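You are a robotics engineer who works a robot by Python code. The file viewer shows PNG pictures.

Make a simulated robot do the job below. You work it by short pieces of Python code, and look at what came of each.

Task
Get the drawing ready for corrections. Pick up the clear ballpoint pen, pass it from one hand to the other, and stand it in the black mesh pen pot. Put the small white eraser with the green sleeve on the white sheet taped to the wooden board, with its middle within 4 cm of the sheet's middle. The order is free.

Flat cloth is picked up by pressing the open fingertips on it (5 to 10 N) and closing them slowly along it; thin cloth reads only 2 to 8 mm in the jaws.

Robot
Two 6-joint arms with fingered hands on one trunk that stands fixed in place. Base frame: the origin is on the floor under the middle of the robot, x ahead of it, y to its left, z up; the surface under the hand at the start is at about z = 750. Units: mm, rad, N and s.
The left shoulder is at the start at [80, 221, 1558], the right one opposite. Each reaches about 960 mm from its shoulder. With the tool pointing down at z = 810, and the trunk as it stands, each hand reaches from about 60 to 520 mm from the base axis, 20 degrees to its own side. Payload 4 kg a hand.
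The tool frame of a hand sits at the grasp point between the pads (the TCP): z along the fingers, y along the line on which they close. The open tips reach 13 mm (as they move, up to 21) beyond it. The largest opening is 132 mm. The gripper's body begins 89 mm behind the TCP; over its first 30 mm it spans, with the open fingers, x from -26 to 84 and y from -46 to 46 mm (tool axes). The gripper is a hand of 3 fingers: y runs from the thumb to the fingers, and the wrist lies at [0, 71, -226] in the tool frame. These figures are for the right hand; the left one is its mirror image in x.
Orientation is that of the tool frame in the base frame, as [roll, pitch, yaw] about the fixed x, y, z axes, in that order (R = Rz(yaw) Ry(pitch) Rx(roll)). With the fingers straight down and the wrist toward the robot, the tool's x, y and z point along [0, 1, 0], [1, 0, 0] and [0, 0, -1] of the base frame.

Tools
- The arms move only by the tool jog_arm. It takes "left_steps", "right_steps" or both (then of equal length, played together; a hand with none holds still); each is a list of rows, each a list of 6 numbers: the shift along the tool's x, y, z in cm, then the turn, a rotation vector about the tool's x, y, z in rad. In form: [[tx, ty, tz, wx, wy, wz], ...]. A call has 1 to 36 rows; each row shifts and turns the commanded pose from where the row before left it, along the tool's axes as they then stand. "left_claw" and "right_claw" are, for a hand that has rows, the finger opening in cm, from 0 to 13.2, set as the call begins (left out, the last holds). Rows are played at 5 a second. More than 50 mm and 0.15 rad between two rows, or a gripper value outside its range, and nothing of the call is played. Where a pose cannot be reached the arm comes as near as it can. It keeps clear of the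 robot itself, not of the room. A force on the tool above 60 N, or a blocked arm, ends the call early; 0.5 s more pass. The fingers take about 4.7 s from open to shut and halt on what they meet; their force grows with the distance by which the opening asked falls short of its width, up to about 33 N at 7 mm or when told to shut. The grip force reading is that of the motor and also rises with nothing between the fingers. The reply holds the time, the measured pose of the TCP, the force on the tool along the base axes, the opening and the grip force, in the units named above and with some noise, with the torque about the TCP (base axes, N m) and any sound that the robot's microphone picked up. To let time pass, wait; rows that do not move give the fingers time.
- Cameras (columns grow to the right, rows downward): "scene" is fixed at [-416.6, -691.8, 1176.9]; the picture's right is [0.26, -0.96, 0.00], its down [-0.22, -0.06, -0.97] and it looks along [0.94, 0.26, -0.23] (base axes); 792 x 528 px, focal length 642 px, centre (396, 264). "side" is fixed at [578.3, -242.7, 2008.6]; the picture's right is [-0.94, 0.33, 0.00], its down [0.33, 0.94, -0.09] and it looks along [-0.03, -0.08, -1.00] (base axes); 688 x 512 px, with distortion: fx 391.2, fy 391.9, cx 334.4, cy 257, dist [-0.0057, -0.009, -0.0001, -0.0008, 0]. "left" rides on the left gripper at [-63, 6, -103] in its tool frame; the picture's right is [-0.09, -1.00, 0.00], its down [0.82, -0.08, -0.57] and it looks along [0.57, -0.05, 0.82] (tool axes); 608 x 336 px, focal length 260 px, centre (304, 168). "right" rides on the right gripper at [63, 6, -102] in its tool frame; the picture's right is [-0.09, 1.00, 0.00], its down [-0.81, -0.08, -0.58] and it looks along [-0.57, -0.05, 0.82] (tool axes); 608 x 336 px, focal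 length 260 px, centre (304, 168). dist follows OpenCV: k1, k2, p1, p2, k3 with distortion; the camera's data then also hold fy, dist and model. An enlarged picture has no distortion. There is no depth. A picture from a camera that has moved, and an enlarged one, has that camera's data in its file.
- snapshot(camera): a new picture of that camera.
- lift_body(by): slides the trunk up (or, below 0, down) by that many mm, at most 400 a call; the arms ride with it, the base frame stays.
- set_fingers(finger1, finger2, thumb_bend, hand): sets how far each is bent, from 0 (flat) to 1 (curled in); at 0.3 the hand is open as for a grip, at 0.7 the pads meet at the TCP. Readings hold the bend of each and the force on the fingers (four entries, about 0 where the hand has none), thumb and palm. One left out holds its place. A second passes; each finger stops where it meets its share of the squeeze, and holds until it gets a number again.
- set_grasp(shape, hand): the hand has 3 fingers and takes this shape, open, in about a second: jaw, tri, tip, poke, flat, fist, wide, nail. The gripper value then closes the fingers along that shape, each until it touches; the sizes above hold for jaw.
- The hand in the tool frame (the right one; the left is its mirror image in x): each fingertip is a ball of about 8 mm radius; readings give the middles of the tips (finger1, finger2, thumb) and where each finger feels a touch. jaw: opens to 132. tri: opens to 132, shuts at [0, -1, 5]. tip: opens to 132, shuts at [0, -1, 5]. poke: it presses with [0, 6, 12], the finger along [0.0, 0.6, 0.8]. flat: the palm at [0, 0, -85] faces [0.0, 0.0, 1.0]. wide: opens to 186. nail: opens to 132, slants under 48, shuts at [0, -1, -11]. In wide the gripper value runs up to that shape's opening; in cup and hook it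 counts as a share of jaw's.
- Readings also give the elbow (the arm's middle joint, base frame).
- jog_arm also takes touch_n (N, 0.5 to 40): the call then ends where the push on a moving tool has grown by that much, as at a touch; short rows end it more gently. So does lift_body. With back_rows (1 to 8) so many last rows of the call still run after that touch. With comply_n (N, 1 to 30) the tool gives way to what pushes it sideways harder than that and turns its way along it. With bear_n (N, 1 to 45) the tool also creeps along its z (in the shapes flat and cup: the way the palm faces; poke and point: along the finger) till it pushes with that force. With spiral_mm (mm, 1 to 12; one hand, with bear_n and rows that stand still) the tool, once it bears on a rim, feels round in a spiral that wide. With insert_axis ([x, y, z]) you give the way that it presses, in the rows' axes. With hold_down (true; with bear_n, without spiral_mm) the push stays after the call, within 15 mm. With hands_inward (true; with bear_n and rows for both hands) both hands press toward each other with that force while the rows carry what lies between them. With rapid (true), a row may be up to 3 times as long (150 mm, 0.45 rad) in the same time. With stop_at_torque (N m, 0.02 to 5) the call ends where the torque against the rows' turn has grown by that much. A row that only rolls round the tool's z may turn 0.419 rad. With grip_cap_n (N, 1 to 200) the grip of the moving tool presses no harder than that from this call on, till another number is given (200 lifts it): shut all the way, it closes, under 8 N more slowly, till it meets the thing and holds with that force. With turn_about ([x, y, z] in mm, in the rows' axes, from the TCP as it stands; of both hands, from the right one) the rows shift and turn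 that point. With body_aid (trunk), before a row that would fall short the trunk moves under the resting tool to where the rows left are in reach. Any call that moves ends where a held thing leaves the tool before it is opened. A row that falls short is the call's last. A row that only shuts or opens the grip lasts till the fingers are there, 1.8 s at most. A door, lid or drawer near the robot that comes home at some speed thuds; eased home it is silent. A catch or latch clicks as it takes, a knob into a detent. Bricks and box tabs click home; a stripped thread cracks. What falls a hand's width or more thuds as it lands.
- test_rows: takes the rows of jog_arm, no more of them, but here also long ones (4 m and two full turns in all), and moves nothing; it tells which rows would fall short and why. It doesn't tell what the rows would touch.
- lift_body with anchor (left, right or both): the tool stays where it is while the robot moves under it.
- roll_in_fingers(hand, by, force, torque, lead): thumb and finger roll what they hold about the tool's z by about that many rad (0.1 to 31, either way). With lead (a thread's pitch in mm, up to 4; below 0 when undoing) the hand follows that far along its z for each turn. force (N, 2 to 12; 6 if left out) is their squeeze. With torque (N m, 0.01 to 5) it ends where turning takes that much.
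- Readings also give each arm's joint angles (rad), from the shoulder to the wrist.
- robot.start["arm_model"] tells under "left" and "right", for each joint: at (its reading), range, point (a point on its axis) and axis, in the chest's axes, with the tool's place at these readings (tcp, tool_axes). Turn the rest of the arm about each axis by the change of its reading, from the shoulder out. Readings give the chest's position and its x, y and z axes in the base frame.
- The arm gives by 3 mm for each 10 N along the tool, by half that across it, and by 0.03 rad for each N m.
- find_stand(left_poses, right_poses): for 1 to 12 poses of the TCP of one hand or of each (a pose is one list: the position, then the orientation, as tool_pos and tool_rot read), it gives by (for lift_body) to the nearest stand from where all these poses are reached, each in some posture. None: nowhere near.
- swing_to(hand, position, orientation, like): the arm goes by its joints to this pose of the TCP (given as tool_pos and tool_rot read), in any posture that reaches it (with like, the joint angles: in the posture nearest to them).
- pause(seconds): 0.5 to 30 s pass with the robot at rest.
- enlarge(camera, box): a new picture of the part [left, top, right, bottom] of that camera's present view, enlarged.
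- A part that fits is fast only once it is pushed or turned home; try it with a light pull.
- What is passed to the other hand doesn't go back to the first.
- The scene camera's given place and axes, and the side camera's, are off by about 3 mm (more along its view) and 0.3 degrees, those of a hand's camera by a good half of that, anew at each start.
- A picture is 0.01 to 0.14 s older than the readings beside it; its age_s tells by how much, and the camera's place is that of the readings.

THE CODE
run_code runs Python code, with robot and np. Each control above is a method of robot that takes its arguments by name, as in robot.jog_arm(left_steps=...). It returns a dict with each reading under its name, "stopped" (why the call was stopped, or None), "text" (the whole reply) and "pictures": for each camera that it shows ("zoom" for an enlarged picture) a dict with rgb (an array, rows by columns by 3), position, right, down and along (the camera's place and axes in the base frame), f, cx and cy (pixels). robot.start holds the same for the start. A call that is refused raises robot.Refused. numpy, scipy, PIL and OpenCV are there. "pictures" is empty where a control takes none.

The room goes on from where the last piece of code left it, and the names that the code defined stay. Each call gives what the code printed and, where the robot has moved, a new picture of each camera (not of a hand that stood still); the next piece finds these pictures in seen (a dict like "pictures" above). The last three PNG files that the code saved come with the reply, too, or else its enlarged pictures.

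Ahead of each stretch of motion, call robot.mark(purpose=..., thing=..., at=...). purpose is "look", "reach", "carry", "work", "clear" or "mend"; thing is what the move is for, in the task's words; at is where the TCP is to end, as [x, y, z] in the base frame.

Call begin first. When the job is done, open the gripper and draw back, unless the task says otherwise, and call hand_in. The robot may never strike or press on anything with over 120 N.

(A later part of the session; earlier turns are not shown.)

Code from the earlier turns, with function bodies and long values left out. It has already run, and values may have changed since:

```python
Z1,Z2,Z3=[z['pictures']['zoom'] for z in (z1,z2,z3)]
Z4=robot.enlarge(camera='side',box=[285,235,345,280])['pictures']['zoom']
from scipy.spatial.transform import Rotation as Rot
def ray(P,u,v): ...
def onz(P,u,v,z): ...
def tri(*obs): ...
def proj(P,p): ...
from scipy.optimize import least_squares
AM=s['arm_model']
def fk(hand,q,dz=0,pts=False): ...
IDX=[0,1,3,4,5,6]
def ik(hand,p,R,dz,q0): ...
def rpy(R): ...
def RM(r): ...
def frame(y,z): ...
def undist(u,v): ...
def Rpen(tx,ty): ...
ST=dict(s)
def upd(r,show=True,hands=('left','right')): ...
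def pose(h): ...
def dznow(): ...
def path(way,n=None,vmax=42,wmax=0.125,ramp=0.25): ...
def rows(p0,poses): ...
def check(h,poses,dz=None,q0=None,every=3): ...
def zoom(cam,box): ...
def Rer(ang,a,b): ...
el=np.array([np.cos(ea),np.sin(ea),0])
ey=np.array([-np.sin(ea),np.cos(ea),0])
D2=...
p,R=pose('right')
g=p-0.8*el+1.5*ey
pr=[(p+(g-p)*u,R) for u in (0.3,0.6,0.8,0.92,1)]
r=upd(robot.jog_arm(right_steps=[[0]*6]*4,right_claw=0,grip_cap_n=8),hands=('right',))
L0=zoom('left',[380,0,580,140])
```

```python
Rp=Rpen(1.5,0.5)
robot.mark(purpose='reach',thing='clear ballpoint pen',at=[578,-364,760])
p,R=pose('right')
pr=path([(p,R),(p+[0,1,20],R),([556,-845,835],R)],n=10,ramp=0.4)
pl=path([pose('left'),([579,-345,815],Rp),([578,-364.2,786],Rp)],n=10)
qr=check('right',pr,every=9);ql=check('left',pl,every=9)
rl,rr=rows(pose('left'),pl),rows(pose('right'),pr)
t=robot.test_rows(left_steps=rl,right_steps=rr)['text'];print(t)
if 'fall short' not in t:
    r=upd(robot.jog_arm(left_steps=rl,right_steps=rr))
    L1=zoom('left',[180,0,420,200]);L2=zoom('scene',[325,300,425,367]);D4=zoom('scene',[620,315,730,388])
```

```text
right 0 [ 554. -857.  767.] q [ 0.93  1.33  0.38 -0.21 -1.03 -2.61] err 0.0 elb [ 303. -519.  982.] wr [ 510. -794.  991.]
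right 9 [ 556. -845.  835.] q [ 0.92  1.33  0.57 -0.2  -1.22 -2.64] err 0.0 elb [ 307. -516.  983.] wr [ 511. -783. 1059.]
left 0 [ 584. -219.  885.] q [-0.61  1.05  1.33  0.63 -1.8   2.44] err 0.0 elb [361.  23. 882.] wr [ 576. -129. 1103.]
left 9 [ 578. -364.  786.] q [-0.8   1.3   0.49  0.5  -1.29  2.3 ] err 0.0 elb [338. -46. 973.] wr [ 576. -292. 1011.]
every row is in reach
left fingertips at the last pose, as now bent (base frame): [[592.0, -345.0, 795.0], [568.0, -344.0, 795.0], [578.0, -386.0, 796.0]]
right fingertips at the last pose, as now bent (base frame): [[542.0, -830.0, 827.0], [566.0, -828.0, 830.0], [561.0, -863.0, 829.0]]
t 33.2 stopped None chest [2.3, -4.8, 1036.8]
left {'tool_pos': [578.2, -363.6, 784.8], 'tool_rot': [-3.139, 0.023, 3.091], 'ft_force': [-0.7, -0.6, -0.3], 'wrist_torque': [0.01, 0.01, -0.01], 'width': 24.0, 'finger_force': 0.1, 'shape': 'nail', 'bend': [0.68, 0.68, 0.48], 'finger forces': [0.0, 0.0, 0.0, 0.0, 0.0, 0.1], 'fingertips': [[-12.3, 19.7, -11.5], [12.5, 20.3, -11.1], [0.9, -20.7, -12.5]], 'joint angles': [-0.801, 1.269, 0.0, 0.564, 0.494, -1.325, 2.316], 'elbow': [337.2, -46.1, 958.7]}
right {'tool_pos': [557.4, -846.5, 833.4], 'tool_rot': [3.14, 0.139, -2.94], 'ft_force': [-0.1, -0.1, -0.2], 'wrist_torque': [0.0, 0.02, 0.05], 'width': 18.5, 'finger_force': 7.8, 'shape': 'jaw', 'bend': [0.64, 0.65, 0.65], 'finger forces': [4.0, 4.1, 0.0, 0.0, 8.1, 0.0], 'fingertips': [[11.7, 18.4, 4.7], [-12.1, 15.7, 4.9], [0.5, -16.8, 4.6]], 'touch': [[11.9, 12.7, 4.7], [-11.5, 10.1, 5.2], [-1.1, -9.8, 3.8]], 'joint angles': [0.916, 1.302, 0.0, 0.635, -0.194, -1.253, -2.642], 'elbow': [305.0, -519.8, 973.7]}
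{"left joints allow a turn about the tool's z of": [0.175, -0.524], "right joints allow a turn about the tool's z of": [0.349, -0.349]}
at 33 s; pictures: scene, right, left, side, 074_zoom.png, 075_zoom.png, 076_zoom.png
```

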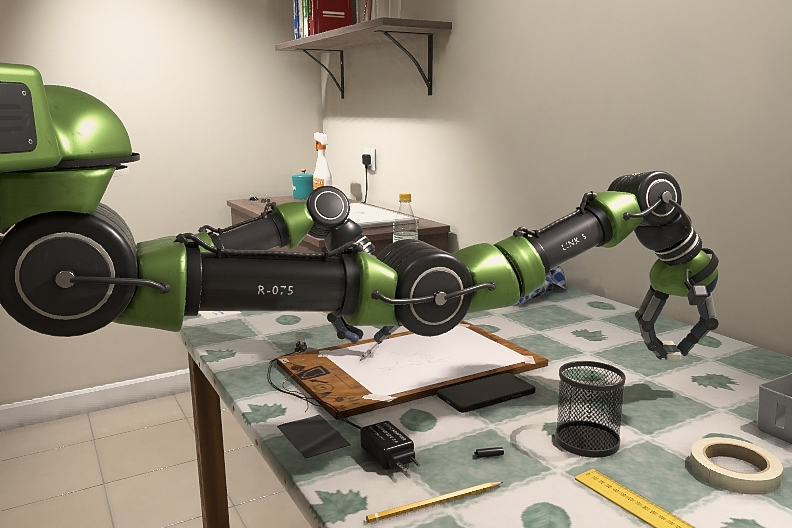

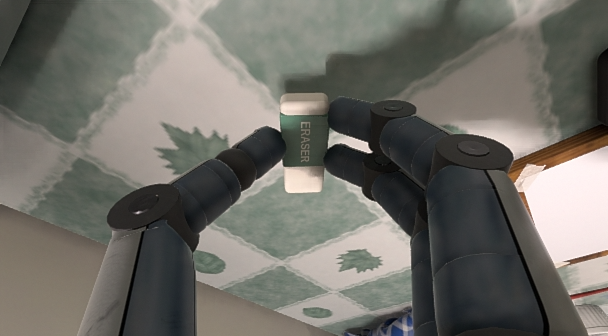

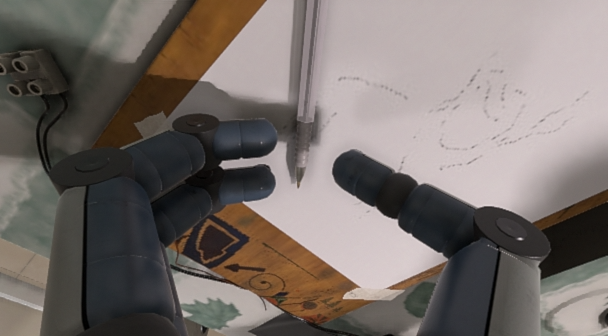

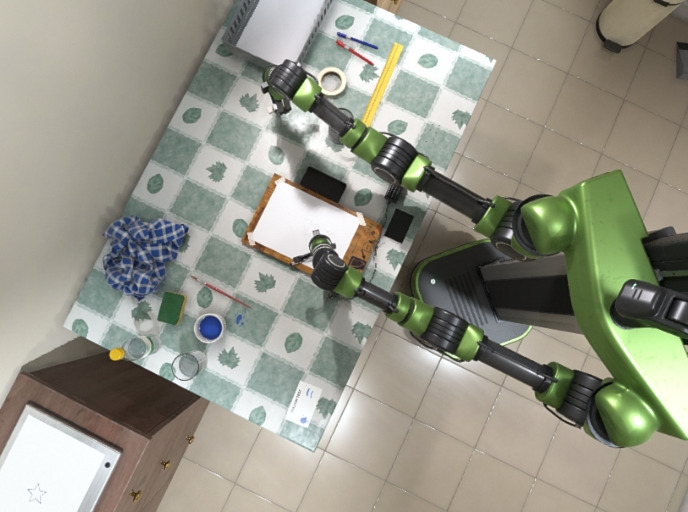

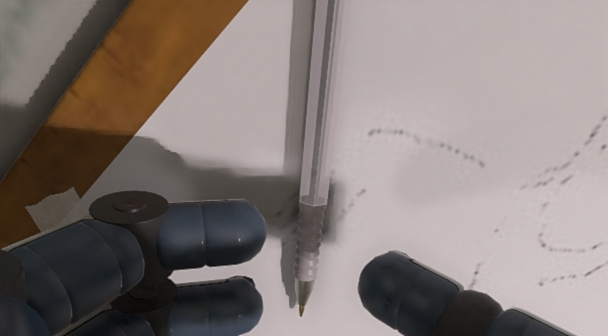

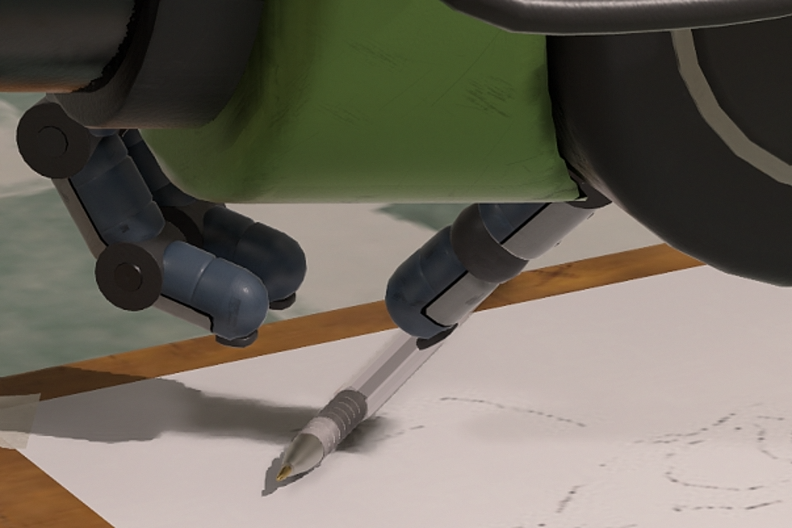

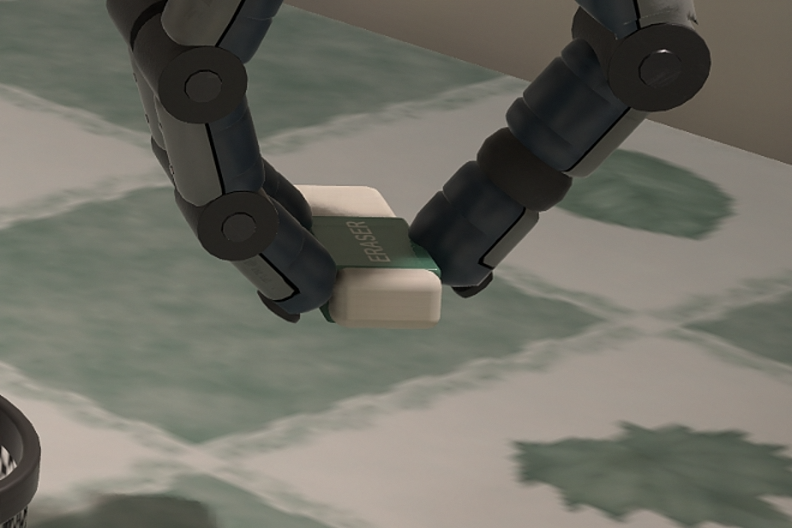

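```python
for a,b in [((301,316),(208,311)),((313,205),(251,203)),((307,278),(223,272))]:
    print(tri((L1,*a),(L0,*b)),onz(L1,*a,765))
a=onz(L1,301,316,765);b=onz(L1,330,0,765);print(a,b,np.degrees(np.arctan2(*(b-a)[[1,0]])))
p,R=pose('left');print(R.T@(a-p),R.T@(b-p))
print('dia',np.linalg.norm(onz(L1,315,0,765)-onz(L1,346,0,765)),np.linalg.norm(onz(L1,299,215,765)-onz(L1,325,215,765)))
for t in ST['left_fingertips']:
    w=p+R@t;print(w,proj(L1,w),proj(L2,w))
```

```text
(array([ 541.334, -364.137,  763.084]), [0.1, 0.1]) [ 542.691 -364.166  765.   ]
(array([ 585.386, -366.504,  763.45 ]), [0.4, 0.4]) [ 585.65  -366.559  765.   ]
(array([ 557.71 , -365.642,  762.262]), [0.4, 0.4]) [ 559.06  -365.715  765.   ]
[ 542.691 -364.166  765.   ] [ 638.087 -368.26   765.   ] -2.4575551707562977
[35.881 -2.311 18.986] [-59.575  -1.57   21.18 ]
dia 7.354104628329499 8.012022288627753
[ 591.216 -344.504  796.529] [221.679 234.53 ] [249.97  268.583]
[ 566.494 -342.652  795.557] [221.974 314.568] [205.406 309.189]
[ 575.968 -384.181  797.33 ] [381.276 294.477] [400.762 304.38 ]
at 33 s; pictures: none, as the robot has not moved
```

```python
p,R=pose('left')
g=np.array([578.2,-363.4,763.5])
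pl=[(p+(g-p)*u,R) for u in (0.25,0.55,0.8,0.95,1)]
r=upd(robot.jog_arm(left_steps=rows((p,R),pl),left_claw=1.9),hands=('left',))
if r['stopped'] is None:
    r=upd(robot.jog_arm(left_steps=[[0]*6]*6,bear_n=3),hands=('left',))
L1=zoom('left',[200,60,400,220]);L2=zoom('scene',[330,320,410,373])
```

```text
t 34.6 stopped None chest [2.3, -4.8, 1036.8]
left {'tool_pos': [580.0, -364.4, 762.3], 'tool_rot': [-3.141, 0.023, 3.091], 'ft_force': [0.5, 1.4, -0.3], 'wrist_torque': [0.02, -0.02, 0.02], 'width': 18.6, 'finger_force': 0.1, 'shape': 'nail', 'bend': [0.7, 0.7, 0.49], 'finger forces': [0.0, 0.0, 0.1, 0.0, 0.0, 0.0], 'fingertips': [[-11.7, 16.7, -11.1], [12.3, 17.3, -11.2], [-0.3, -17.9, -12.0]], 'joint angles': [-0.801, 1.262, 0.0, 0.515, 0.501, -1.278, 2.288], 'elbow': [334.9, -45.1, 958.9]}
{"left joints allow a turn about the tool's z of": [0.0, -0.524]}
t 36.1 stopped None chest [2.1, -4.6, 1036.8]
left {'tool_pos': [579.4, -365.9, 760.5], 'tool_rot': [-3.137, 0.023, 3.091], 'ft_force': [0.9, 0.6, 3.3], 'mean force': [0.31, 0.2, 1.4], 'wrist_torque': [-0.03, -0.02, 0.03], 'width': 19.0, 'finger_force': 0.1, 'shape': 'nail', 'bend': [0.7, 0.7, 0.49], 'finger forces': [0.1, 0.0, 0.0, 0.0, 1.4, 0.1], 'fingertips': [[-11.7, 16.7, -11.1], [12.3, 17.3, -11.2], [0.1, -18.4, -12.9]], 'touch': [None, None, [4.5, -15.6, -1.8]], 'joint angles': [-0.801, 1.257, 0.0, 0.515, 0.503, -1.271, 2.285], 'elbow': [339.8, -41.6, 957.7]}
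{"left joints allow a turn about the tool's z of": [0.0, -0.524]}
at 36 s; pictures: scene, left, side, 080_zoom.png, 081_zoom.png
```

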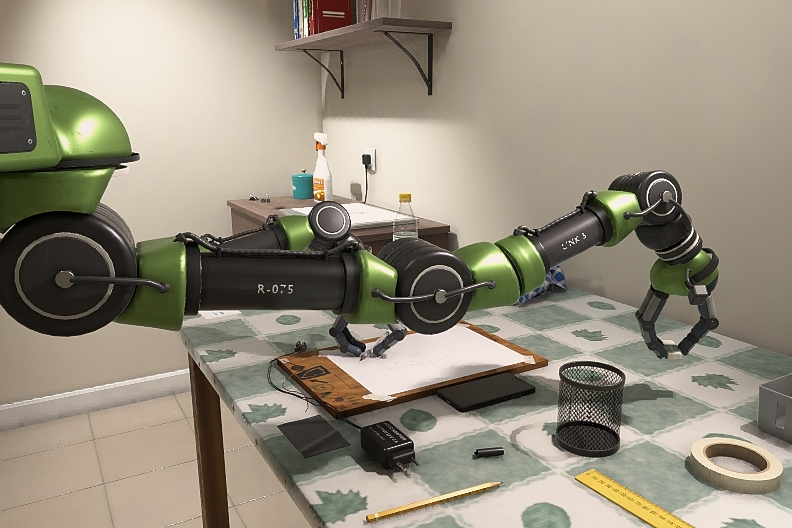

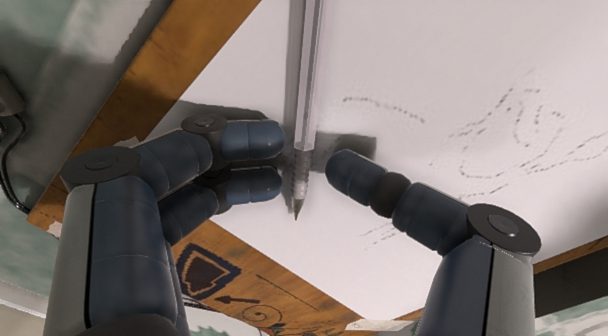

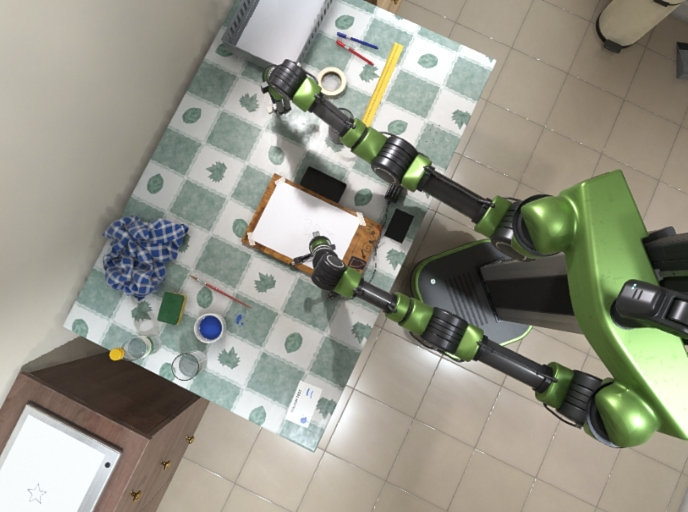

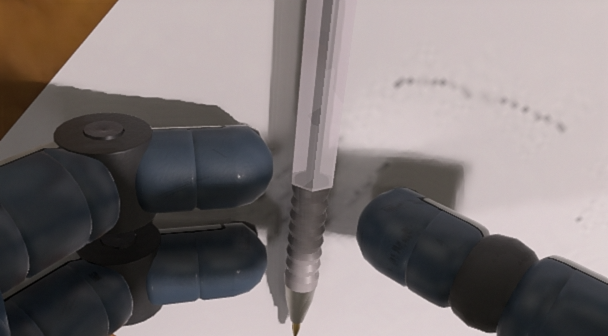

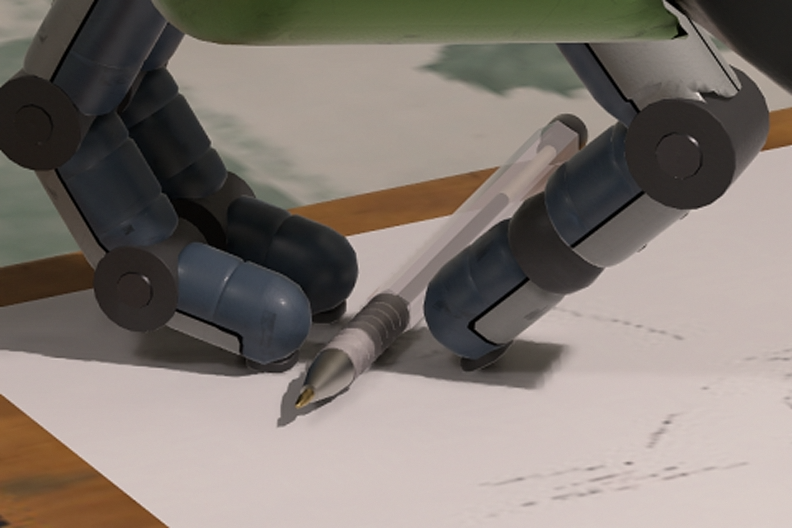

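```python
r=upd(robot.jog_arm(left_steps=[[0]*6]*4,bear_n=4),hands=('left',))
r=upd(robot.jog_arm(left_steps=[[0]*6]*8,left_claw=0,grip_cap_n=5,bear_n=3),hands=('left',))
L1=zoom('left',[200,60,400,220]);L2=zoom('scene',[330,320,410,373])
```

```text
t 37.2 stopped None chest [1.8, -4.4, 1036.8]
left {'tool_pos': [581.7, -363.2, 761.2], 'tool_rot': [-3.137, 0.023, 3.091], 'ft_force': [0.4, 1.7, 5.4], 'mean force': [0.22, 0.73, 4.25], 'wrist_torque': [-0.08, 0.0, -0.01], 'width': 18.5, 'finger_force': 0.0, 'shape': 'nail', 'bend': [0.7, 0.7, 0.49], 'finger forces': [0.0, 0.0, 0.0, 0.0, 2.3, 0.0], 'fingertips': [[-11.7, 16.7, -11.1], [12.3, 17.3, -11.2], [0.2, -17.7, -11.5]], 'touch': [None, None, [6.0, -16.8, -1.3]], 'joint angles': [-0.799, 1.257, 0.0, 0.517, 0.504, -1.272, 2.285], 'elbow': [334.9, -40.3, 956.9]}
{"left joints allow a turn about the tool's z of": [0.0, -0.524]}
t 40.2 stopped None chest [1.8, -4.6, 1036.8]
left {'tool_pos': [580.1, -364.5, 760.2], 'tool_rot': [-3.139, 0.023, 3.091], 'ft_force': [-0.8, -0.4, 3.7], 'mean force': [-0.23, -0.17, 2.39], 'wrist_torque': [-0.04, 0.0, -0.02], 'width': 3.4, 'finger_force': 5.4, 'shape': 'nail', 'bend': [0.76, 0.76, 0.53], 'finger forces': [2.5, 2.4, 0.0, 0.0, 4.4, 0.0], 'fingertips': [[-11.7, 5.5, -10.0], [11.5, 3.5, -11.4], [0.4, -14.1, -13.5]], 'touch': [[-11.8, -0.6, -8.8], [10.7, -2.2, -9.3], [-0.2, -8.8, -8.3]], 'joint angles': [-0.799, 1.258, 0.0, 0.508, 0.504, -1.269, 2.283], 'elbow': [336.1, -43.3, 959.6]}
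{"left joints allow a turn about the tool's z of": [0.0, -0.524]}
at 40 s; pictures: scene, left, side, 085_zoom.png, 086_zoom.png
```

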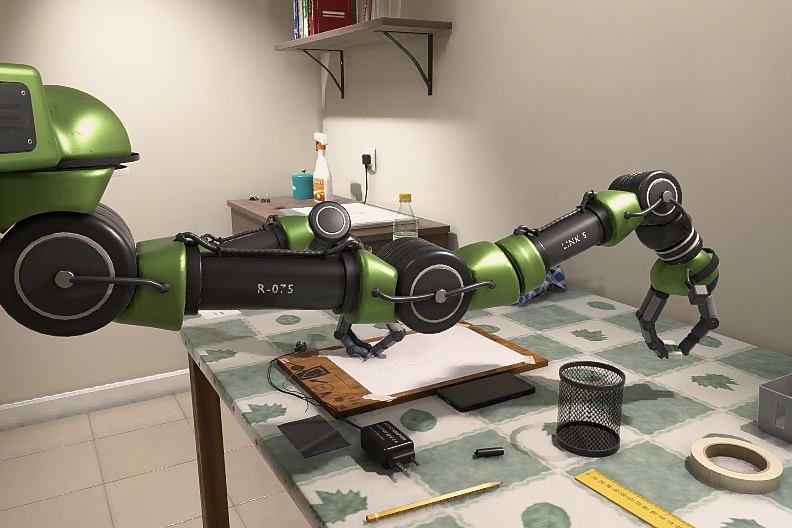

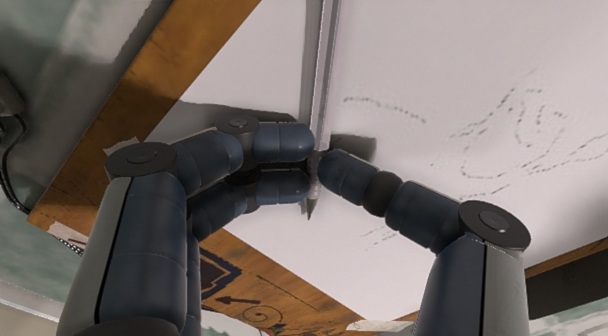

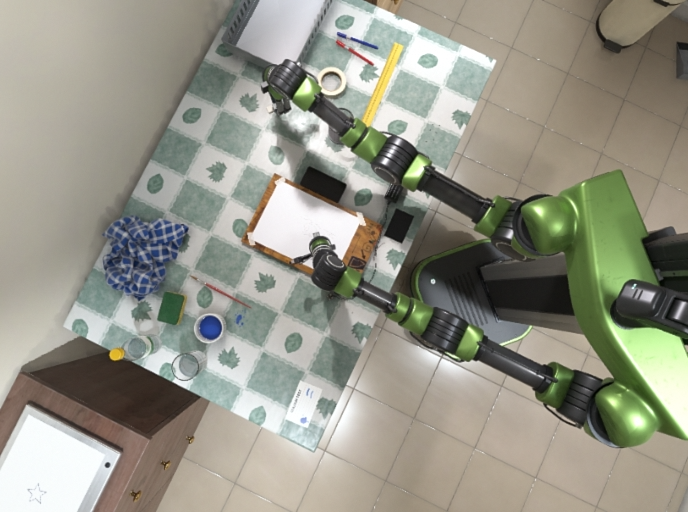

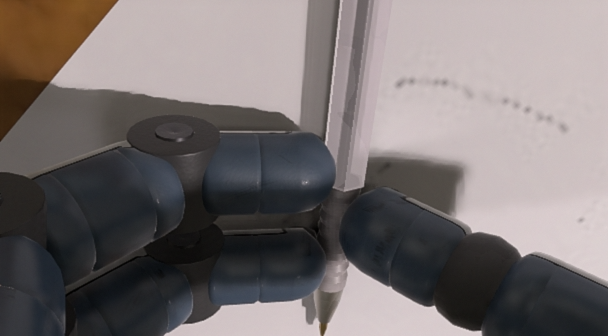

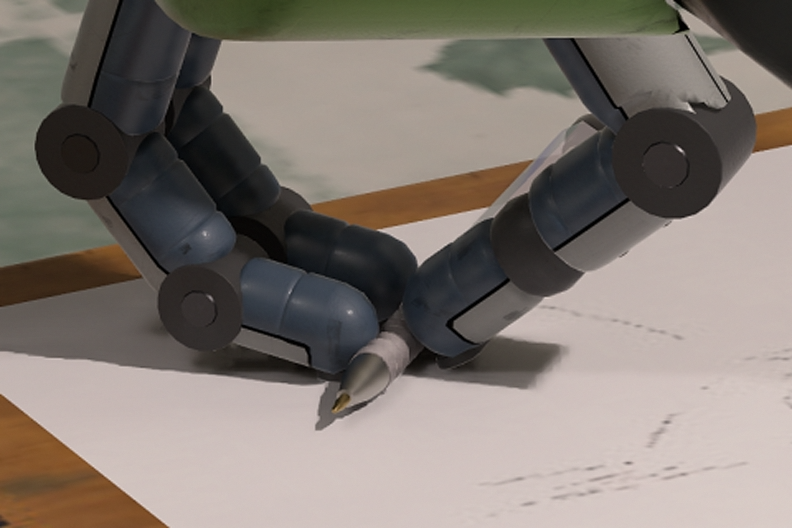

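```python
robot.mark(purpose='carry',thing='clear ballpoint pen',at=[580,-364,780])
p,R=pose('left')
r=upd(robot.jog_arm(left_steps=rows((p,R),[(p+[0,0,d],R) for d in (4,11,18)])),hands=('left',))
L1=zoom('left',[200,60,400,220]);L2=zoom('scene',[330,320,410,373])
```

```text
t 41.2 stopped None chest [2.3, -4.9, 1036.8]
left {'tool_pos': [579.8, -364.3, 776.2], 'tool_rot': [-3.141, 0.023, 3.091], 'ft_force': [0.4, 0.2, 0.2], 'wrist_torque': [0.02, 0.0, -0.01], 'width': 3.0, 'finger_force': 4.9, 'shape': 'nail', 'bend': [0.76, 0.76, 0.54], 'finger forces': [1.4, 1.7, 0.1, 0.0, 2.6, 0.0], 'fingertips': [[-11.7, 5.5, -10.0], [11.5, 3.5, -11.4], [-0.5, -13.1, -13.1]], 'touch': [[-12.6, -1.6, -4.7], [10.3, -2.3, -5.3], [0.1, -7.8, -9.1]], 'joint angles': [-0.801, 1.271, 0.0, 0.532, 0.497, -1.3, 2.302], 'elbow': [337.4, -42.7, 961.2]}
{"left joints allow a turn about the tool's z of": [0.0, -0.524]}
at 41 s; pictures: scene, left, side, 089_zoom.png, 090_zoom.png
```

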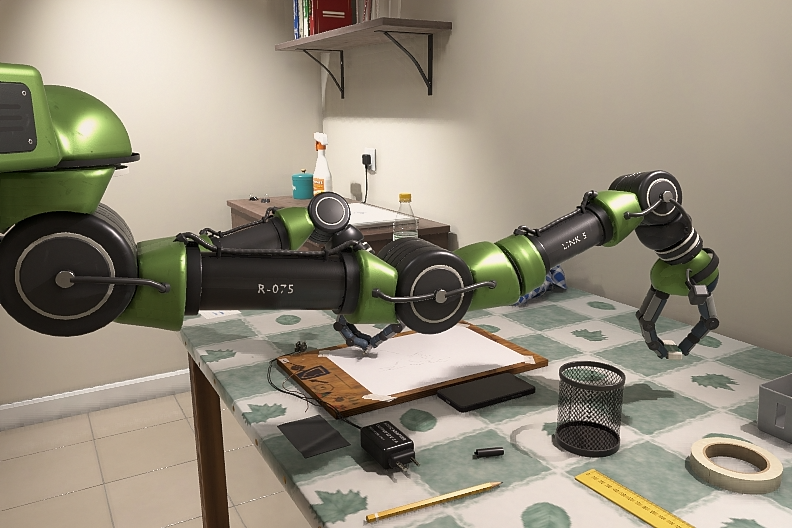

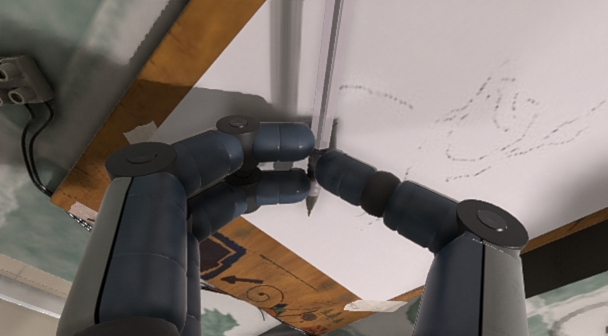

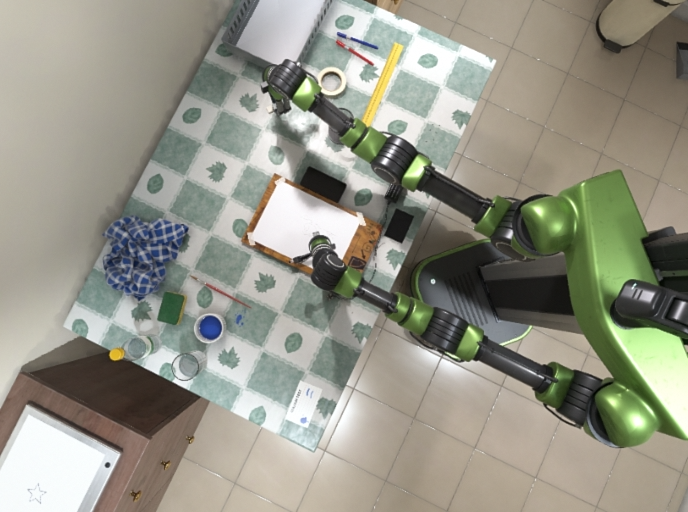

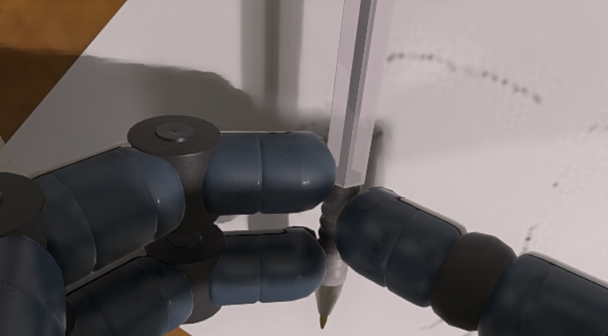

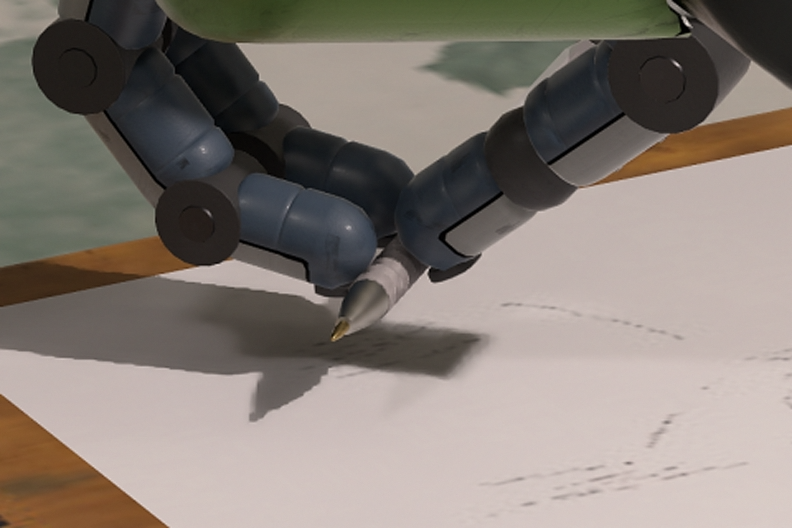

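```python
def hand_frames(az,elv,rl,rr):
    az,elv,rl,rr=np.radians([az,elv,rl,rr])
    u=np.array([np.cos(elv)*np.cos(az),np.cos(elv)*np.sin(az),np.sin(elv)]);l=np.array([-np.sin(az),np.cos(az),0]);n=np.cross(l,u)
    zL=np.cos(rl)*n-np.sin(rl)*l;zR=np.cos(rr)*n+np.sin(rr)*l
    return u,np.c_[-u,np.cross(zL,-u),zL],np.c_[-u,np.cross(zR,-u),zR]
DZ=-291
Rs=Rer(0,5,0);PS=np.array([600,-464,778.])
qs=check('right',path([pose('right'),(PS,Rs)]),DZ,every=20)
PL=np.array([570,-245,890.])
for az,elv,a,b in [(0,35,45,45),(0,50,45,45),(-15,45,50,40),(-15,45,55,30),(-20,55,50,35),(-10,45,50,35)]:
    u,RL,RR=hand_frames(az,elv,a,b);print('---',az,elv,a,b)
    check('left',[(PL,RL)],-521);check('left',[(PL,RL)],DZ)
    G=PL+85*u
    qh=check('right',[(G-60*RR[:,2],RR),(G-5*RR[:,2],RR)],DZ,qs)
for az in (-20,-40,-59):
    u,_,RP=hand_frames(az,78,0,0)
    check('right',path([(G,RR),([386,-730,1010],RP),([386,-730,875],RP)]),DZ,qh,every=5)
```

```text
eft 0 [ 570. -245.  890.] q [-0.48  0.61  1.7   1.36 -1.35  1.55] err 0.0 elb [298. 109. 751.] wr [545. -19. 954.]
left 0 [ 570. -245.  890.] q [-0.48  0.4   1.34  1.52 -1.27  0.96] err 0.0 elb [239. 139. 936.] wr [545. -19. 954.]
right 0 [ 589. -283.  985.] q [ 0.42  1.36  0.03  0.4  -1.44 -2.29] err 236.0 elb [ 421. -373. 1224.] wr [ 722. -508. 1125.]
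right 1 [ 626. -258.  953.] q [ 0.34  1.32  0.03  0.35 -1.32 -2.19] err 216.0 elb [ 431. -345. 1212.] wr [ 739. -454. 1103.]
right 0 [ 626. -261.  951.] q [ 0.35  1.32  0.03  0.36 -1.31 -2.19] err 215.8 elb [ 430. -348. 1210.] wr [ 736. -459. 1100.]
right 1 [ 617. -279.  955.] q [ 0.39  1.31  0.03  0.4  -1.32 -2.25] err 220.5 elb [ 423. -364. 1209.] wr [ 724. -489. 1097.]
right 2 [ 603. -307.  961.] q [ 0.47  1.31  0.03  0.47 -1.33 -2.35] err 227.1 elb [ 411. -390. 1206.] wr [ 699. -537. 1091.]
right 3 [ 583. -346.  968.] q [ 0.58  1.29  0.03  0.57 -1.34 -2.47] err 233.9 elb [ 390. -424. 1201.] wr [ 660. -601. 1081.]
right 4 [ 559. -393.  976.] q [ 0.71  1.27  0.03  0.7  -1.35 -2.62] err 238.5 elb [ 359. -462. 1194.] wr [ 602. -672. 1069.]
right 5 [ 531. -448.  984.] q [ 0.86  1.25  0.03  0.83 -1.35 -2.78] err 238.9 elb [ 320. -499. 1187.] wr [ 528. -740. 1055.]
right 6 [ 505. -499.  991.] q [ 0.99  1.24  0.03  0.95 -1.35 -2.91] err 235.1 elb [ 282. -527. 1181.] wr [ 456. -790. 1045.]
right 7 [ 481. -545.  997.] q [ 1.1   1.23  0.03  1.05 -1.34 -3.  ] err 228.5 elb [ 247. -546. 1178.] wr [ 391. -826. 1039.]
right 8 [ 460. -586. 1001.] q [ 1.17  1.24  0.03  1.06 -1.32 -3.  ] err 221.0 elb [ 221. -559. 1183.] wr [ 344. -851. 1048.]
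right 9 [ 441. -623. 1005.] q [ 1.24  1.25  0.03  1.08 -1.3  -3.  ] err 213.9 elb [ 199. -569. 1186.] wr [ 302. -869. 1054.]
right 10 [ 424. -655. 1007.] q [ 1.29  1.26  0.03  1.11 -1.26 -3.  ] err 208.0 elb [ 180. -575. 1188.] wr [ 267. -882. 1058.]
right 11 [ 411. -682. 1008.] q [ 1.34  1.26  0.03  1.14 -1.23 -3.  ] err 204.0 elb [ 165. -579. 1189.] wr [ 238. -889. 1059.]
right 12 [ 400. -703. 1009.] q [ 1.37  1.26  0.03  1.17 -1.19 -3.  ] err 202.3 elb [ 153. -582. 1188.] wr [ 216. -894. 1058.]
right 15 [ 386. -730. 1010.] q [ 1.25  0.12  2.04  0.27 -0.77 -1.93] err 0.0 elb [ 106. -298.  899.] wr [ 203. -588. 1057.]
right 20 [ 386. -730.  880.] q [ 1.25  0.02  1.76  0.48 -0.41 -2.18] err 0.0 elb [  94. -263.  893.] wr [ 203. -588.  926.]
right 21 [ 386. -730.  875.] q [ 1.25  0.02  1.75  0.5  -0.4  -2.2 ] err 0.0 elb [  94. -263.  893.] wr [ 203. -588.  922.]
right 0 [ 626. -261.  951.] q [ 0.35  1.32  0.03  0.35 -1.31 -2.19] err 216.0 elb [ 430. -347. 1211.] wr [ 737. -458. 1100.]
right 1 [ 617. -279.  955.] q [ 0.39  1.32  0.03  0.38 -1.32 -2.23] err 221.3 elb [ 424. -362. 1211.] wr [ 726. -485. 1100.]
right 2 [ 603. -307.  961.] q [ 0.46  1.32  0.03  0.42 -1.34 -2.29] err 229.2 elb [ 413. -386. 1210.] wr [ 705. -530. 1098.]
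right 3 [ 583. -346.  968.] q [ 0.56  1.31  0.03  0.49 -1.35 -2.39] err 237.9 elb [ 395. -418. 1208.] wr [ 670. -591. 1095.]
right 4 [ 559. -393.  976.] q [ 0.69  1.3   0.03  0.58 -1.36 -2.51] err 245.4 elb [ 367. -456. 1204.] wr [ 617. -662. 1088.]
right 5 [ 531. -448.  984.] q [ 0.84  1.29  0.03  0.7  -1.35 -2.64] err 249.8 elb [ 328. -495. 1199.] wr [ 545. -734. 1078.]
right 6 [ 505. -499.  991.] q [ 0.97  1.27  0.03  0.82 -1.33 -2.77] err 250.1 elb [ 289. -525. 1194.] wr [ 471. -789. 1068.]
right 7 [ 481. -545.  997.] q [ 1.08  1.26  0.03  0.94 -1.3  -2.88] err 247.9 elb [ 252. -546. 1188.] wr [ 402. -827. 1058.]
right 8 [ 460. -586. 1001.] q [ 1.18  1.24  0.03  1.06 -1.27 -2.98] err 244.2 elb [ 219. -560. 1181.] wr [ 340. -852. 1045.]
right 9 [ 441. -623. 1005.] q [ 1.25  1.24  0.03  1.1  -1.23 -3.  ] err 240.6 elb [ 195. -569. 1181.] wr [ 295. -869. 1045.]
right 10 [ 424. -655. 1007.] q [ 1.3   1.24  0.03  1.13 -1.18 -3.  ] err 238.0 elb [ 176. -575. 1182.] wr [ 260. -880. 1047.]
right 11 [ 411. -682. 1008.] q [ 1.35  1.24  0.03  1.16 -1.13 -3.  ] err 237.3 elb [ 162. -578. 1182.] wr [ 232. -887. 1047.]
right 12 [ 400. -703. 1009.] q [ 1.38  1.24  0.03  1.2  -1.08 -3.  ] err 238.9 elb [ 150. -580. 1180.] wr [ 211. -890. 1044.]
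right 13 [ 392. -718. 1010.] q [ 1.4   1.23  0.03  1.24 -1.03 -3.  ] err 243.2 elb [ 143. -581. 1178.] wr [ 197. -891. 1038.]
right 14 [ 387. -727. 1010.] q [ 1.41  1.22  0.03  1.28 -0.98 -3.  ] err 250.7 elb [ 138. -581. 1174.] wr [ 188. -890. 1031.]
right 15 [ 386. -730. 1010.] q [ 1.41  1.21  0.03  1.32 -0.94 -3.  ] err 260.8 elb [ 137. -580. 1169.] wr [ 186. -887. 1022.]
right 16 [ 386. -730.  989.] q [ 1.41  1.17  0.03  1.33 -0.9  -3.  ] err 256.9 elb [ 138. -576. 1158.] wr [ 187. -879. 1001.]
right 17 [ 386. -730.  953.] q [ 1.1  -0.05  1.74  1.37  0.24 -3.  ] err 74.3 elb [  88. -238.  891.] wr [ 244. -545.  895.]
right 18 [ 386. -730.  919.] q [ 1.09 -0.05  1.69  1.37  0.25 -3.  ] err 63.3 elb [  88. -236.  891.] wr [ 246. -541.  876.]
right 19 [ 386. -730.  894.] q [ 1.09 -0.05  1.65  1.37  0.27 -3.  ] err 55.4 elb [  88. -236.  891.] wr [ 247. -540.  863.]
right 20 [ 386. -730.  880.] q [ 1.08 -0.05  1.63  1.37  0.28 -3.  ] err 50.8 elb [  88. -236.  891.] wr [ 248. -539.  855.]
right 21 [ 386. -730.  875.] q [ 1.08 -0.05  1.62  1.37  0.28 -3.  ] err 49.3 elb [  88. -236.  891.] wr [ 248. -538.  852.]
right 0 [ 626. -261.  951.] q [ 0.35  1.32  0.03  0.35 -1.31 -2.18] err 216.1 elb [ 430. -347. 1211.] wr [ 737. -457. 1101.]
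right 1 [ 617. -279.  955.] q [ 0.38  1.32  0.03  0.35 -1.33 -2.2 ] err 222.1 elb [ 425. -360. 1212.] wr [ 728. -482. 1103.]
right 2 [ 603. -307.  961.] q [ 0.45  1.33  0.03  0.37 -1.35 -2.24] err 230.9 elb [ 416. -381. 1214.] wr [ 711. -522. 1106.]
right 3 [ 583. -346.  968.] q [ 0.54  1.33  0.03  0.39 -1.37 -2.3 ] err 241.2 elb [ 400. -411. 1215.] wr [ 682. -578. 1109.]
right 4 [ 559. -393.  976.] q [ 0.65  1.34  0.03  0.44 -1.38 -2.37] err 251.2 elb [ 376. -447. 1217.] wr [ 637. -646. 1111.]
right 5 [ 531. -448.  984.] q [ 0.79  1.34  0.03  0.5  -1.37 -2.45] err 258.9 elb [ 342. -486. 1217.] wr [ 573. -719. 1112.]
right 6 [ 505. -499.  991.] q [ 0.92  1.33  0.03  0.57 -1.34 -2.53] err 263.0 elb [ 307. -517. 1216.] wr [ 506. -777. 1111.]
right 7 [ 481. -545.  997.] q [ 1.03  1.33  0.03  0.65 -1.3  -2.6 ] err 264.8 elb [ 271. -541. 1214.] wr [ 439. -821. 1107.]
right 8 [ 460. -586. 1001.] q [ 1.13  1.32  0.03  0.75 -1.25 -2.68] err 265.5 elb [ 238. -558. 1210.] wr [ 377. -852. 1099.]
right 9 [ 441. -623. 1005.] q [ 1.22  1.29  0.03  0.88 -1.18 -2.78] err 266.1 elb [ 207. -569. 1201.] wr [ 318. -872. 1082.]
right 10 [ 424. -655. 1007.] q [ 1.31  1.23  0.03  1.16 -1.1  -3.  ] err 267.4 elb [ 174. -574. 1176.] wr [ 255. -877. 1035.]
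right 11 [ 411. -682. 1008.] q [ 1.35  1.22  0.03  1.2  -1.03 -3.  ] err 269.9 elb [ 160. -577. 1174.] wr [ 229. -883. 1033.]
right 12 [ 400. -703. 1009.] q [ 1.38  1.21  0.03  1.24 -0.96 -3.  ] err 274.7 elb [ 150. -578. 1172.] wr [ 210. -885. 1027.]
right 13 [ 392. -718. 1010.] q [ 1.39  1.2   0.03  1.29 -0.89 -3.  ] err 282.1 elb [ 144. -578. 1167.] wr [ 199. -884. 1020.]
right 14 [ 387. -727. 1010.] q [ 1.4   1.19  0.03  1.35 -0.81 -3.  ] err 292.4 elb [ 142. -577. 1162.] wr [ 195. -881. 1010.]
right 15 [ 386. -730. 1010.] q [ 1.39  1.17  0.03  1.4  -0.74 -3.  ] err 305.1 elb [ 144. -575. 1156.] wr [ 198. -876.  999.]
right 16 [ 386. -730.  989.] q [ 1.38  1.14  0.03  1.41 -0.69 -3.  ] err 300.3 elb [ 146. -571. 1145.] wr [ 202. -866.  978.]
right 17 [ 386. -730.  953.] q [ 1.36  1.09  0.03  1.43 -0.6  -3.  ] err 290.8 elb [ 151. -562. 1126.] wr [ 211. -848.  943.]
right 18 [ 386. -730.  919.] q [ 1.34  1.04  0.03  1.44 -0.49 -3.  ] err 280.8 elb [ 159. -553. 1109.] wr [ 224. -828.  913.]
right 19 [ 386. -730.  894.] q [ 1.3   1.01  0.03  1.45 -0.36 -3.  ] err 272.7 elb [ 169. -545. 1098.] wr [ 243. -811.  893.]
right 20 [ 386. -730.  880.] q [ 0.72  0.75  0.03  1.23  1.6  -2.27] err 147.2 elb [ 293. -406. 1018.] wr [ 455. -546.  748.]
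right 21 [ 386. -730.  875.] q [ 0.72  0.74  0.03  1.22  1.6  -2.27] err 145.1 elb [ 291. -405. 1016.] wr [ 452. -545.  746.]
at 41 s; pictures: none, as the robot has not moved
```

```python
def ik(hand,p,R,dz,q0):
    rg=np.array(AM[hand]['range'])[IDX];rg[2,0]=0.25
    def full(x):
        q=np.zeros(7);q[IDX]=x;return q
    def f(x):
        a,B=fk(hand,full(x),dz)
        return np.r_[a-p,200*Rot.from_matrix(B@R.T).as_rotvec()]
    x0=np.clip(np.array(q0)[IDX],rg[:,0]+1e-3,rg[:,1]-1e-3);x0[2]=max(x0[2],0.5)
    r=least_squares(f,x0,bounds=(rg[:,0],rg[:,1]),max_nfev=80)
    return full(r.x),np.linalg.norm(r.fun)
qs=check('right',[(PS+[0,0,60],Rs),(PS,Rs)],DZ)
for az,elv,a,b in [(0,35,45,45),(0,50,45,45),(-15,45,50,40),(-15,45,55,30),(-20,55,50,35),(-10,45,50,35)]:
    u,RL,RR=hand_frames(az,elv,a,b);print('---',az,elv,a,b)
    check('left',[(PL,RL)],-521);check('left',[(PL,RL)],DZ)
    G=PL+85*u
    qh=check('right',[(G-60*RR[:,2],RR),(G-5*RR[:,2],RR)],DZ,qs)
for az in (-20,-40,-59):
    u,_,RP=hand_frames(az,78,0,0);print('---',az)
    check('right',path([(G,RR),([386,-730,1010],RP),([386,-730,875],RP)]),DZ,qh,every=5)
```

```text
right 0 [ 600. -464.  838.] q [ 0.33  0.47  1.54 -0.63 -1.65 -2.04] err 0.0 elb [ 273. -287.  951.] wr [ 580. -393. 1063.]
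right 1 [ 600. -464.  778.] q [ 0.33  0.43  1.43 -0.63 -1.53 -1.95] err 0.0 elb [ 260. -283.  942.] wr [ 580. -393. 1003.]
--- 0 35 45 45
left 0 [ 570. -245.  890.] q [-0.54  0.6   1.81  1.06 -1.25  1.91] err 0.0 elb [288.  96. 749.] wr [507. -35. 980.]
left 0 [ 570. -245.  890.] q [-0.54  0.33  1.51  1.32 -1.03  1.32] err 0.0 elb [216. 140. 925.] wr [507. -35. 980.]
right 0 [ 615. -287.  974.] q [ 0.4   0.39  1.94  0.32 -1.78 -1.84] err 0.0 elb [ 244. -290.  935.] wr [ 495. -397. 1145.]
right 1 [ 638. -249.  942.] q [ 0.3   0.36  1.88  0.26 -1.67 -1.8 ] err 0.0 elb [ 240. -271.  930.] wr [ 517. -358. 1113.]
--- 0 50 45 45
left 0 [ 570. -245.  890.] q [-0.56  0.53  1.87  1.04 -1.21  1.65] err 0.0 elb [268. 103. 733.] wr [486. -35. 960.]
left 0 [ 570. -245.  890.] q [-0.56  0.28  1.53  1.34 -0.98  1.02] err 0.0 elb [197. 147. 917.] wr [486. -35. 960.]
right 0 [ 592. -287.  982.] q [ 0.47  0.22  2.11  0.43 -1.54 -1.91] err 0.0 elb [ 186. -274.  910.] wr [ 432. -397. 1117.]
right 1 [ 622. -249.  957.] q [ 0.35  0.21  2.04  0.35 -1.43 -1.86] err 0.0 elb [ 188. -259.  908.] wr [ 461. -358. 1092.]
--- -15 45 50 40
left 0 [ 570. -245.  890.] q [-0.46  0.65  1.63  1.44 -1.42  1.5 ] err 0.0 elb [309. 108. 761.] wr [564. -17. 954.]
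left 0 [ 570. -245.  890.] q [-0.46  0.45  1.26  1.54 -1.38  0.92] err 0.0 elb [256. 135. 946.] wr [564. -17. 954.]
right 0 [ 587. -289.  983.] q [ 0.34  0.17  2.25  0.05 -1.64 -1.62] err 0.0 elb [ 175. -254.  904.] wr [ 414. -337. 1137.]
right 1 [ 625. -263.  953.] q [ 0.24  0.18  2.13 -0.02 -1.52 -1.55] err 0.0 elb [ 181. -245.  905.] wr [ 452. -311. 1107.]
--- -15 45 55 30
left 0 [ 570. -245.  890.] q [-0.44  0.65  1.57  1.55 -1.44  1.44] err 0.0 elb [313. 111. 763.] wr [580. -14. 940.]
left 0 [ 570. -245.  890.] q [-0.44  0.49  1.16  1.62 -1.45  0.85] err 0.0 elb [268. 132. 953.] wr [579. -14. 940.]
right 0 [ 585. -280.  987.] q [ 0.2   0.17  2.31 -0.22 -1.7  -1.55] err 0.0 elb [ 178. -240.  904.] wr [ 414. -288. 1150.]
right 1 [ 624. -262.  953.] q [ 0.13  0.18  2.16 -0.27 -1.58 -1.48] err 0.0 elb [ 184. -234.  905.] wr [ 453. -270. 1116.]
--- -20 55 50 35
left 0 [ 570. -245.  890.] q [-0.44  0.65  1.59  1.51 -1.5   1.28] err 0.0 elb [311. 111. 761.] wr [575. -14. 942.]
left 0 [ 570. -245.  890.] q [-0.44  0.47  1.18  1.56 -1.48  0.7 ] err 0.0 elb [264. 133. 951.] wr [575. -14. 942.]
right 0 [ 566. -280.  988.] q [ 0.22 -0.01  2.4  -0.2  -1.45 -1.47] err 0.0 elb [ 114. -228.  892.] wr [ 368. -284. 1117.]
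right 1 [ 612. -263.  962.] q [ 0.14  0.05  2.24 -0.26 -1.36 -1.39] err 0.0 elb [ 134. -228.  894.] wr [ 414. -267. 1091.]
--- -10 45 50 35
left 0 [ 570. -245.  890.] q [-0.48  0.61  1.7   1.36 -1.35  1.55] err 0.0 elb [298. 109. 751.] wr [545. -19. 954.]
left 0 [ 570. -245.  890.] q [-0.48  0.4   1.34  1.52 -1.27  0.96] err 0.0 elb [239. 139. 936.] wr [545. -19. 954.]
right 0 [ 589. -283.  985.] q [ 0.3   0.19  2.26  0.   -1.66 -1.66] err 0.0 elb [ 182. -252.  906.] wr [ 420. -326. 1144.]
right 1 [ 626. -258.  953.] q [ 0.21  0.19  2.13 -0.06 -1.53 -1.59] err 0.0 elb [ 187. -243.  907.] wr [ 456. -301. 1112.]
--- -20
right 0 [ 626. -261.  951.] q [ 0.22  0.19  2.12 -0.06 -1.52 -1.59] err 0.0 elb [ 185. -244.  906.] wr [ 456. -303. 1110.]
right 5 [ 531. -448.  984.] q [ 0.71  0.12  2.27  0.15 -1.47 -1.85] err 0.0 elb [ 143. -274.  900.] wr [ 340. -443. 1125.]
right 10 [ 424. -655. 1007.] q [ 1.19  0.18  2.12  0.38 -1.18 -2.06] err 0.0 elb [ 119. -318.  905.] wr [ 224. -577. 1106.]
right 15 [ 386. -730. 1010.] q [ 1.25  0.12  2.04  0.27 -0.77 -1.93] err 0.0 elb [ 106. -298.  899.] wr [ 203. -588. 1057.]
right 20 [ 386. -730.  880.] q [ 1.25  0.02  1.76  0.48 -0.41 -2.18] err 0.0 elb [  94. -263.  893.] wr [ 203. -588.  926.]
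right 21 [ 386. -730.  875.] q [ 1.25  0.02  1.75  0.5  -0.4  -2.2 ] err 0.0 elb [  94. -263.  893.] wr [ 203. -588.  922.]
--- -40
right 0 [ 626. -261.  951.] q [ 0.21  0.19  2.13 -0.07 -1.53 -1.59] err 0.0 elb [ 185. -243.  906.] wr [ 456. -302. 1110.]
right 5 [ 531. -448.  984.] q [ 0.66  0.11  2.3   0.03 -1.48 -1.78] err 0.0 elb [ 141. -268.  898.] wr [ 344. -424. 1128.]
right 10 [ 424. -655. 1007.] q [ 1.08  0.12  2.21  0.04 -1.15 -1.82] err 0.0 elb [ 118. -293.  899.] wr [ 248. -534. 1108.]
right 15 [ 386. -730. 1010.] q [ 1.04  0.06  2.11 -0.49 -0.83 -1.3 ] err 0.0 elb [ 109. -272.  895.] wr [ 262. -534. 1057.]
right 20 [ 386. -730.  880.] q [ 1.04 -0.05  1.83 -0.79 -0.52 -0.93] err 0.0 elb [  90. -238.  891.] wr [ 262. -534.  926.]
right 21 [ 386. -730.  875.] q [ 1.04 -0.05  1.82 -0.8  -0.51 -0.91] err 0.0 elb [  90. -238.  891.] wr [ 262. -534.  922.]
--- -59
right 0 [ 626. -261.  951.] q [ 0.21  0.19  2.13 -0.07 -1.53 -1.59] err 0.0 elb [ 185. -243.  906.] wr [ 456. -302. 1110.]
right 5 [ 531. -448.  984.] q [ 0.61  0.1   2.33 -0.09 -1.5  -1.71] err 0.0 elb [ 140. -263.  898.] wr [ 349. -408. 1130.]
right 10 [ 424. -655. 1007.] q [ 0.95  0.09  2.25 -0.3  -1.2  -1.58] err 0.0 elb [ 122. -279.  897.] wr [ 280. -499. 1110.]
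right 15 [ 386. -730. 1010.] q [ 0.84  0.1   2.06 -1.02 -1.13 -0.91] err 0.0 elb [ 130. -277.  898.] wr [ 333. -504. 1057.]
right 20 [ 386. -730.  880.] q [ 0.84  0.    1.78 -1.22 -0.96 -0.51] err 0.0 elb [ 105. -249.  892.] wr [ 333. -504.  926.]
right 21 [ 386. -730.  875.] q [ 0.84 -0.    1.77 -1.23 -0.96 -0.5 ] err 0.0 elb [ 105. -249.  892.] wr [ 333. -504.  922.]
at 41 s; pictures: none, as the robot has not moved
```

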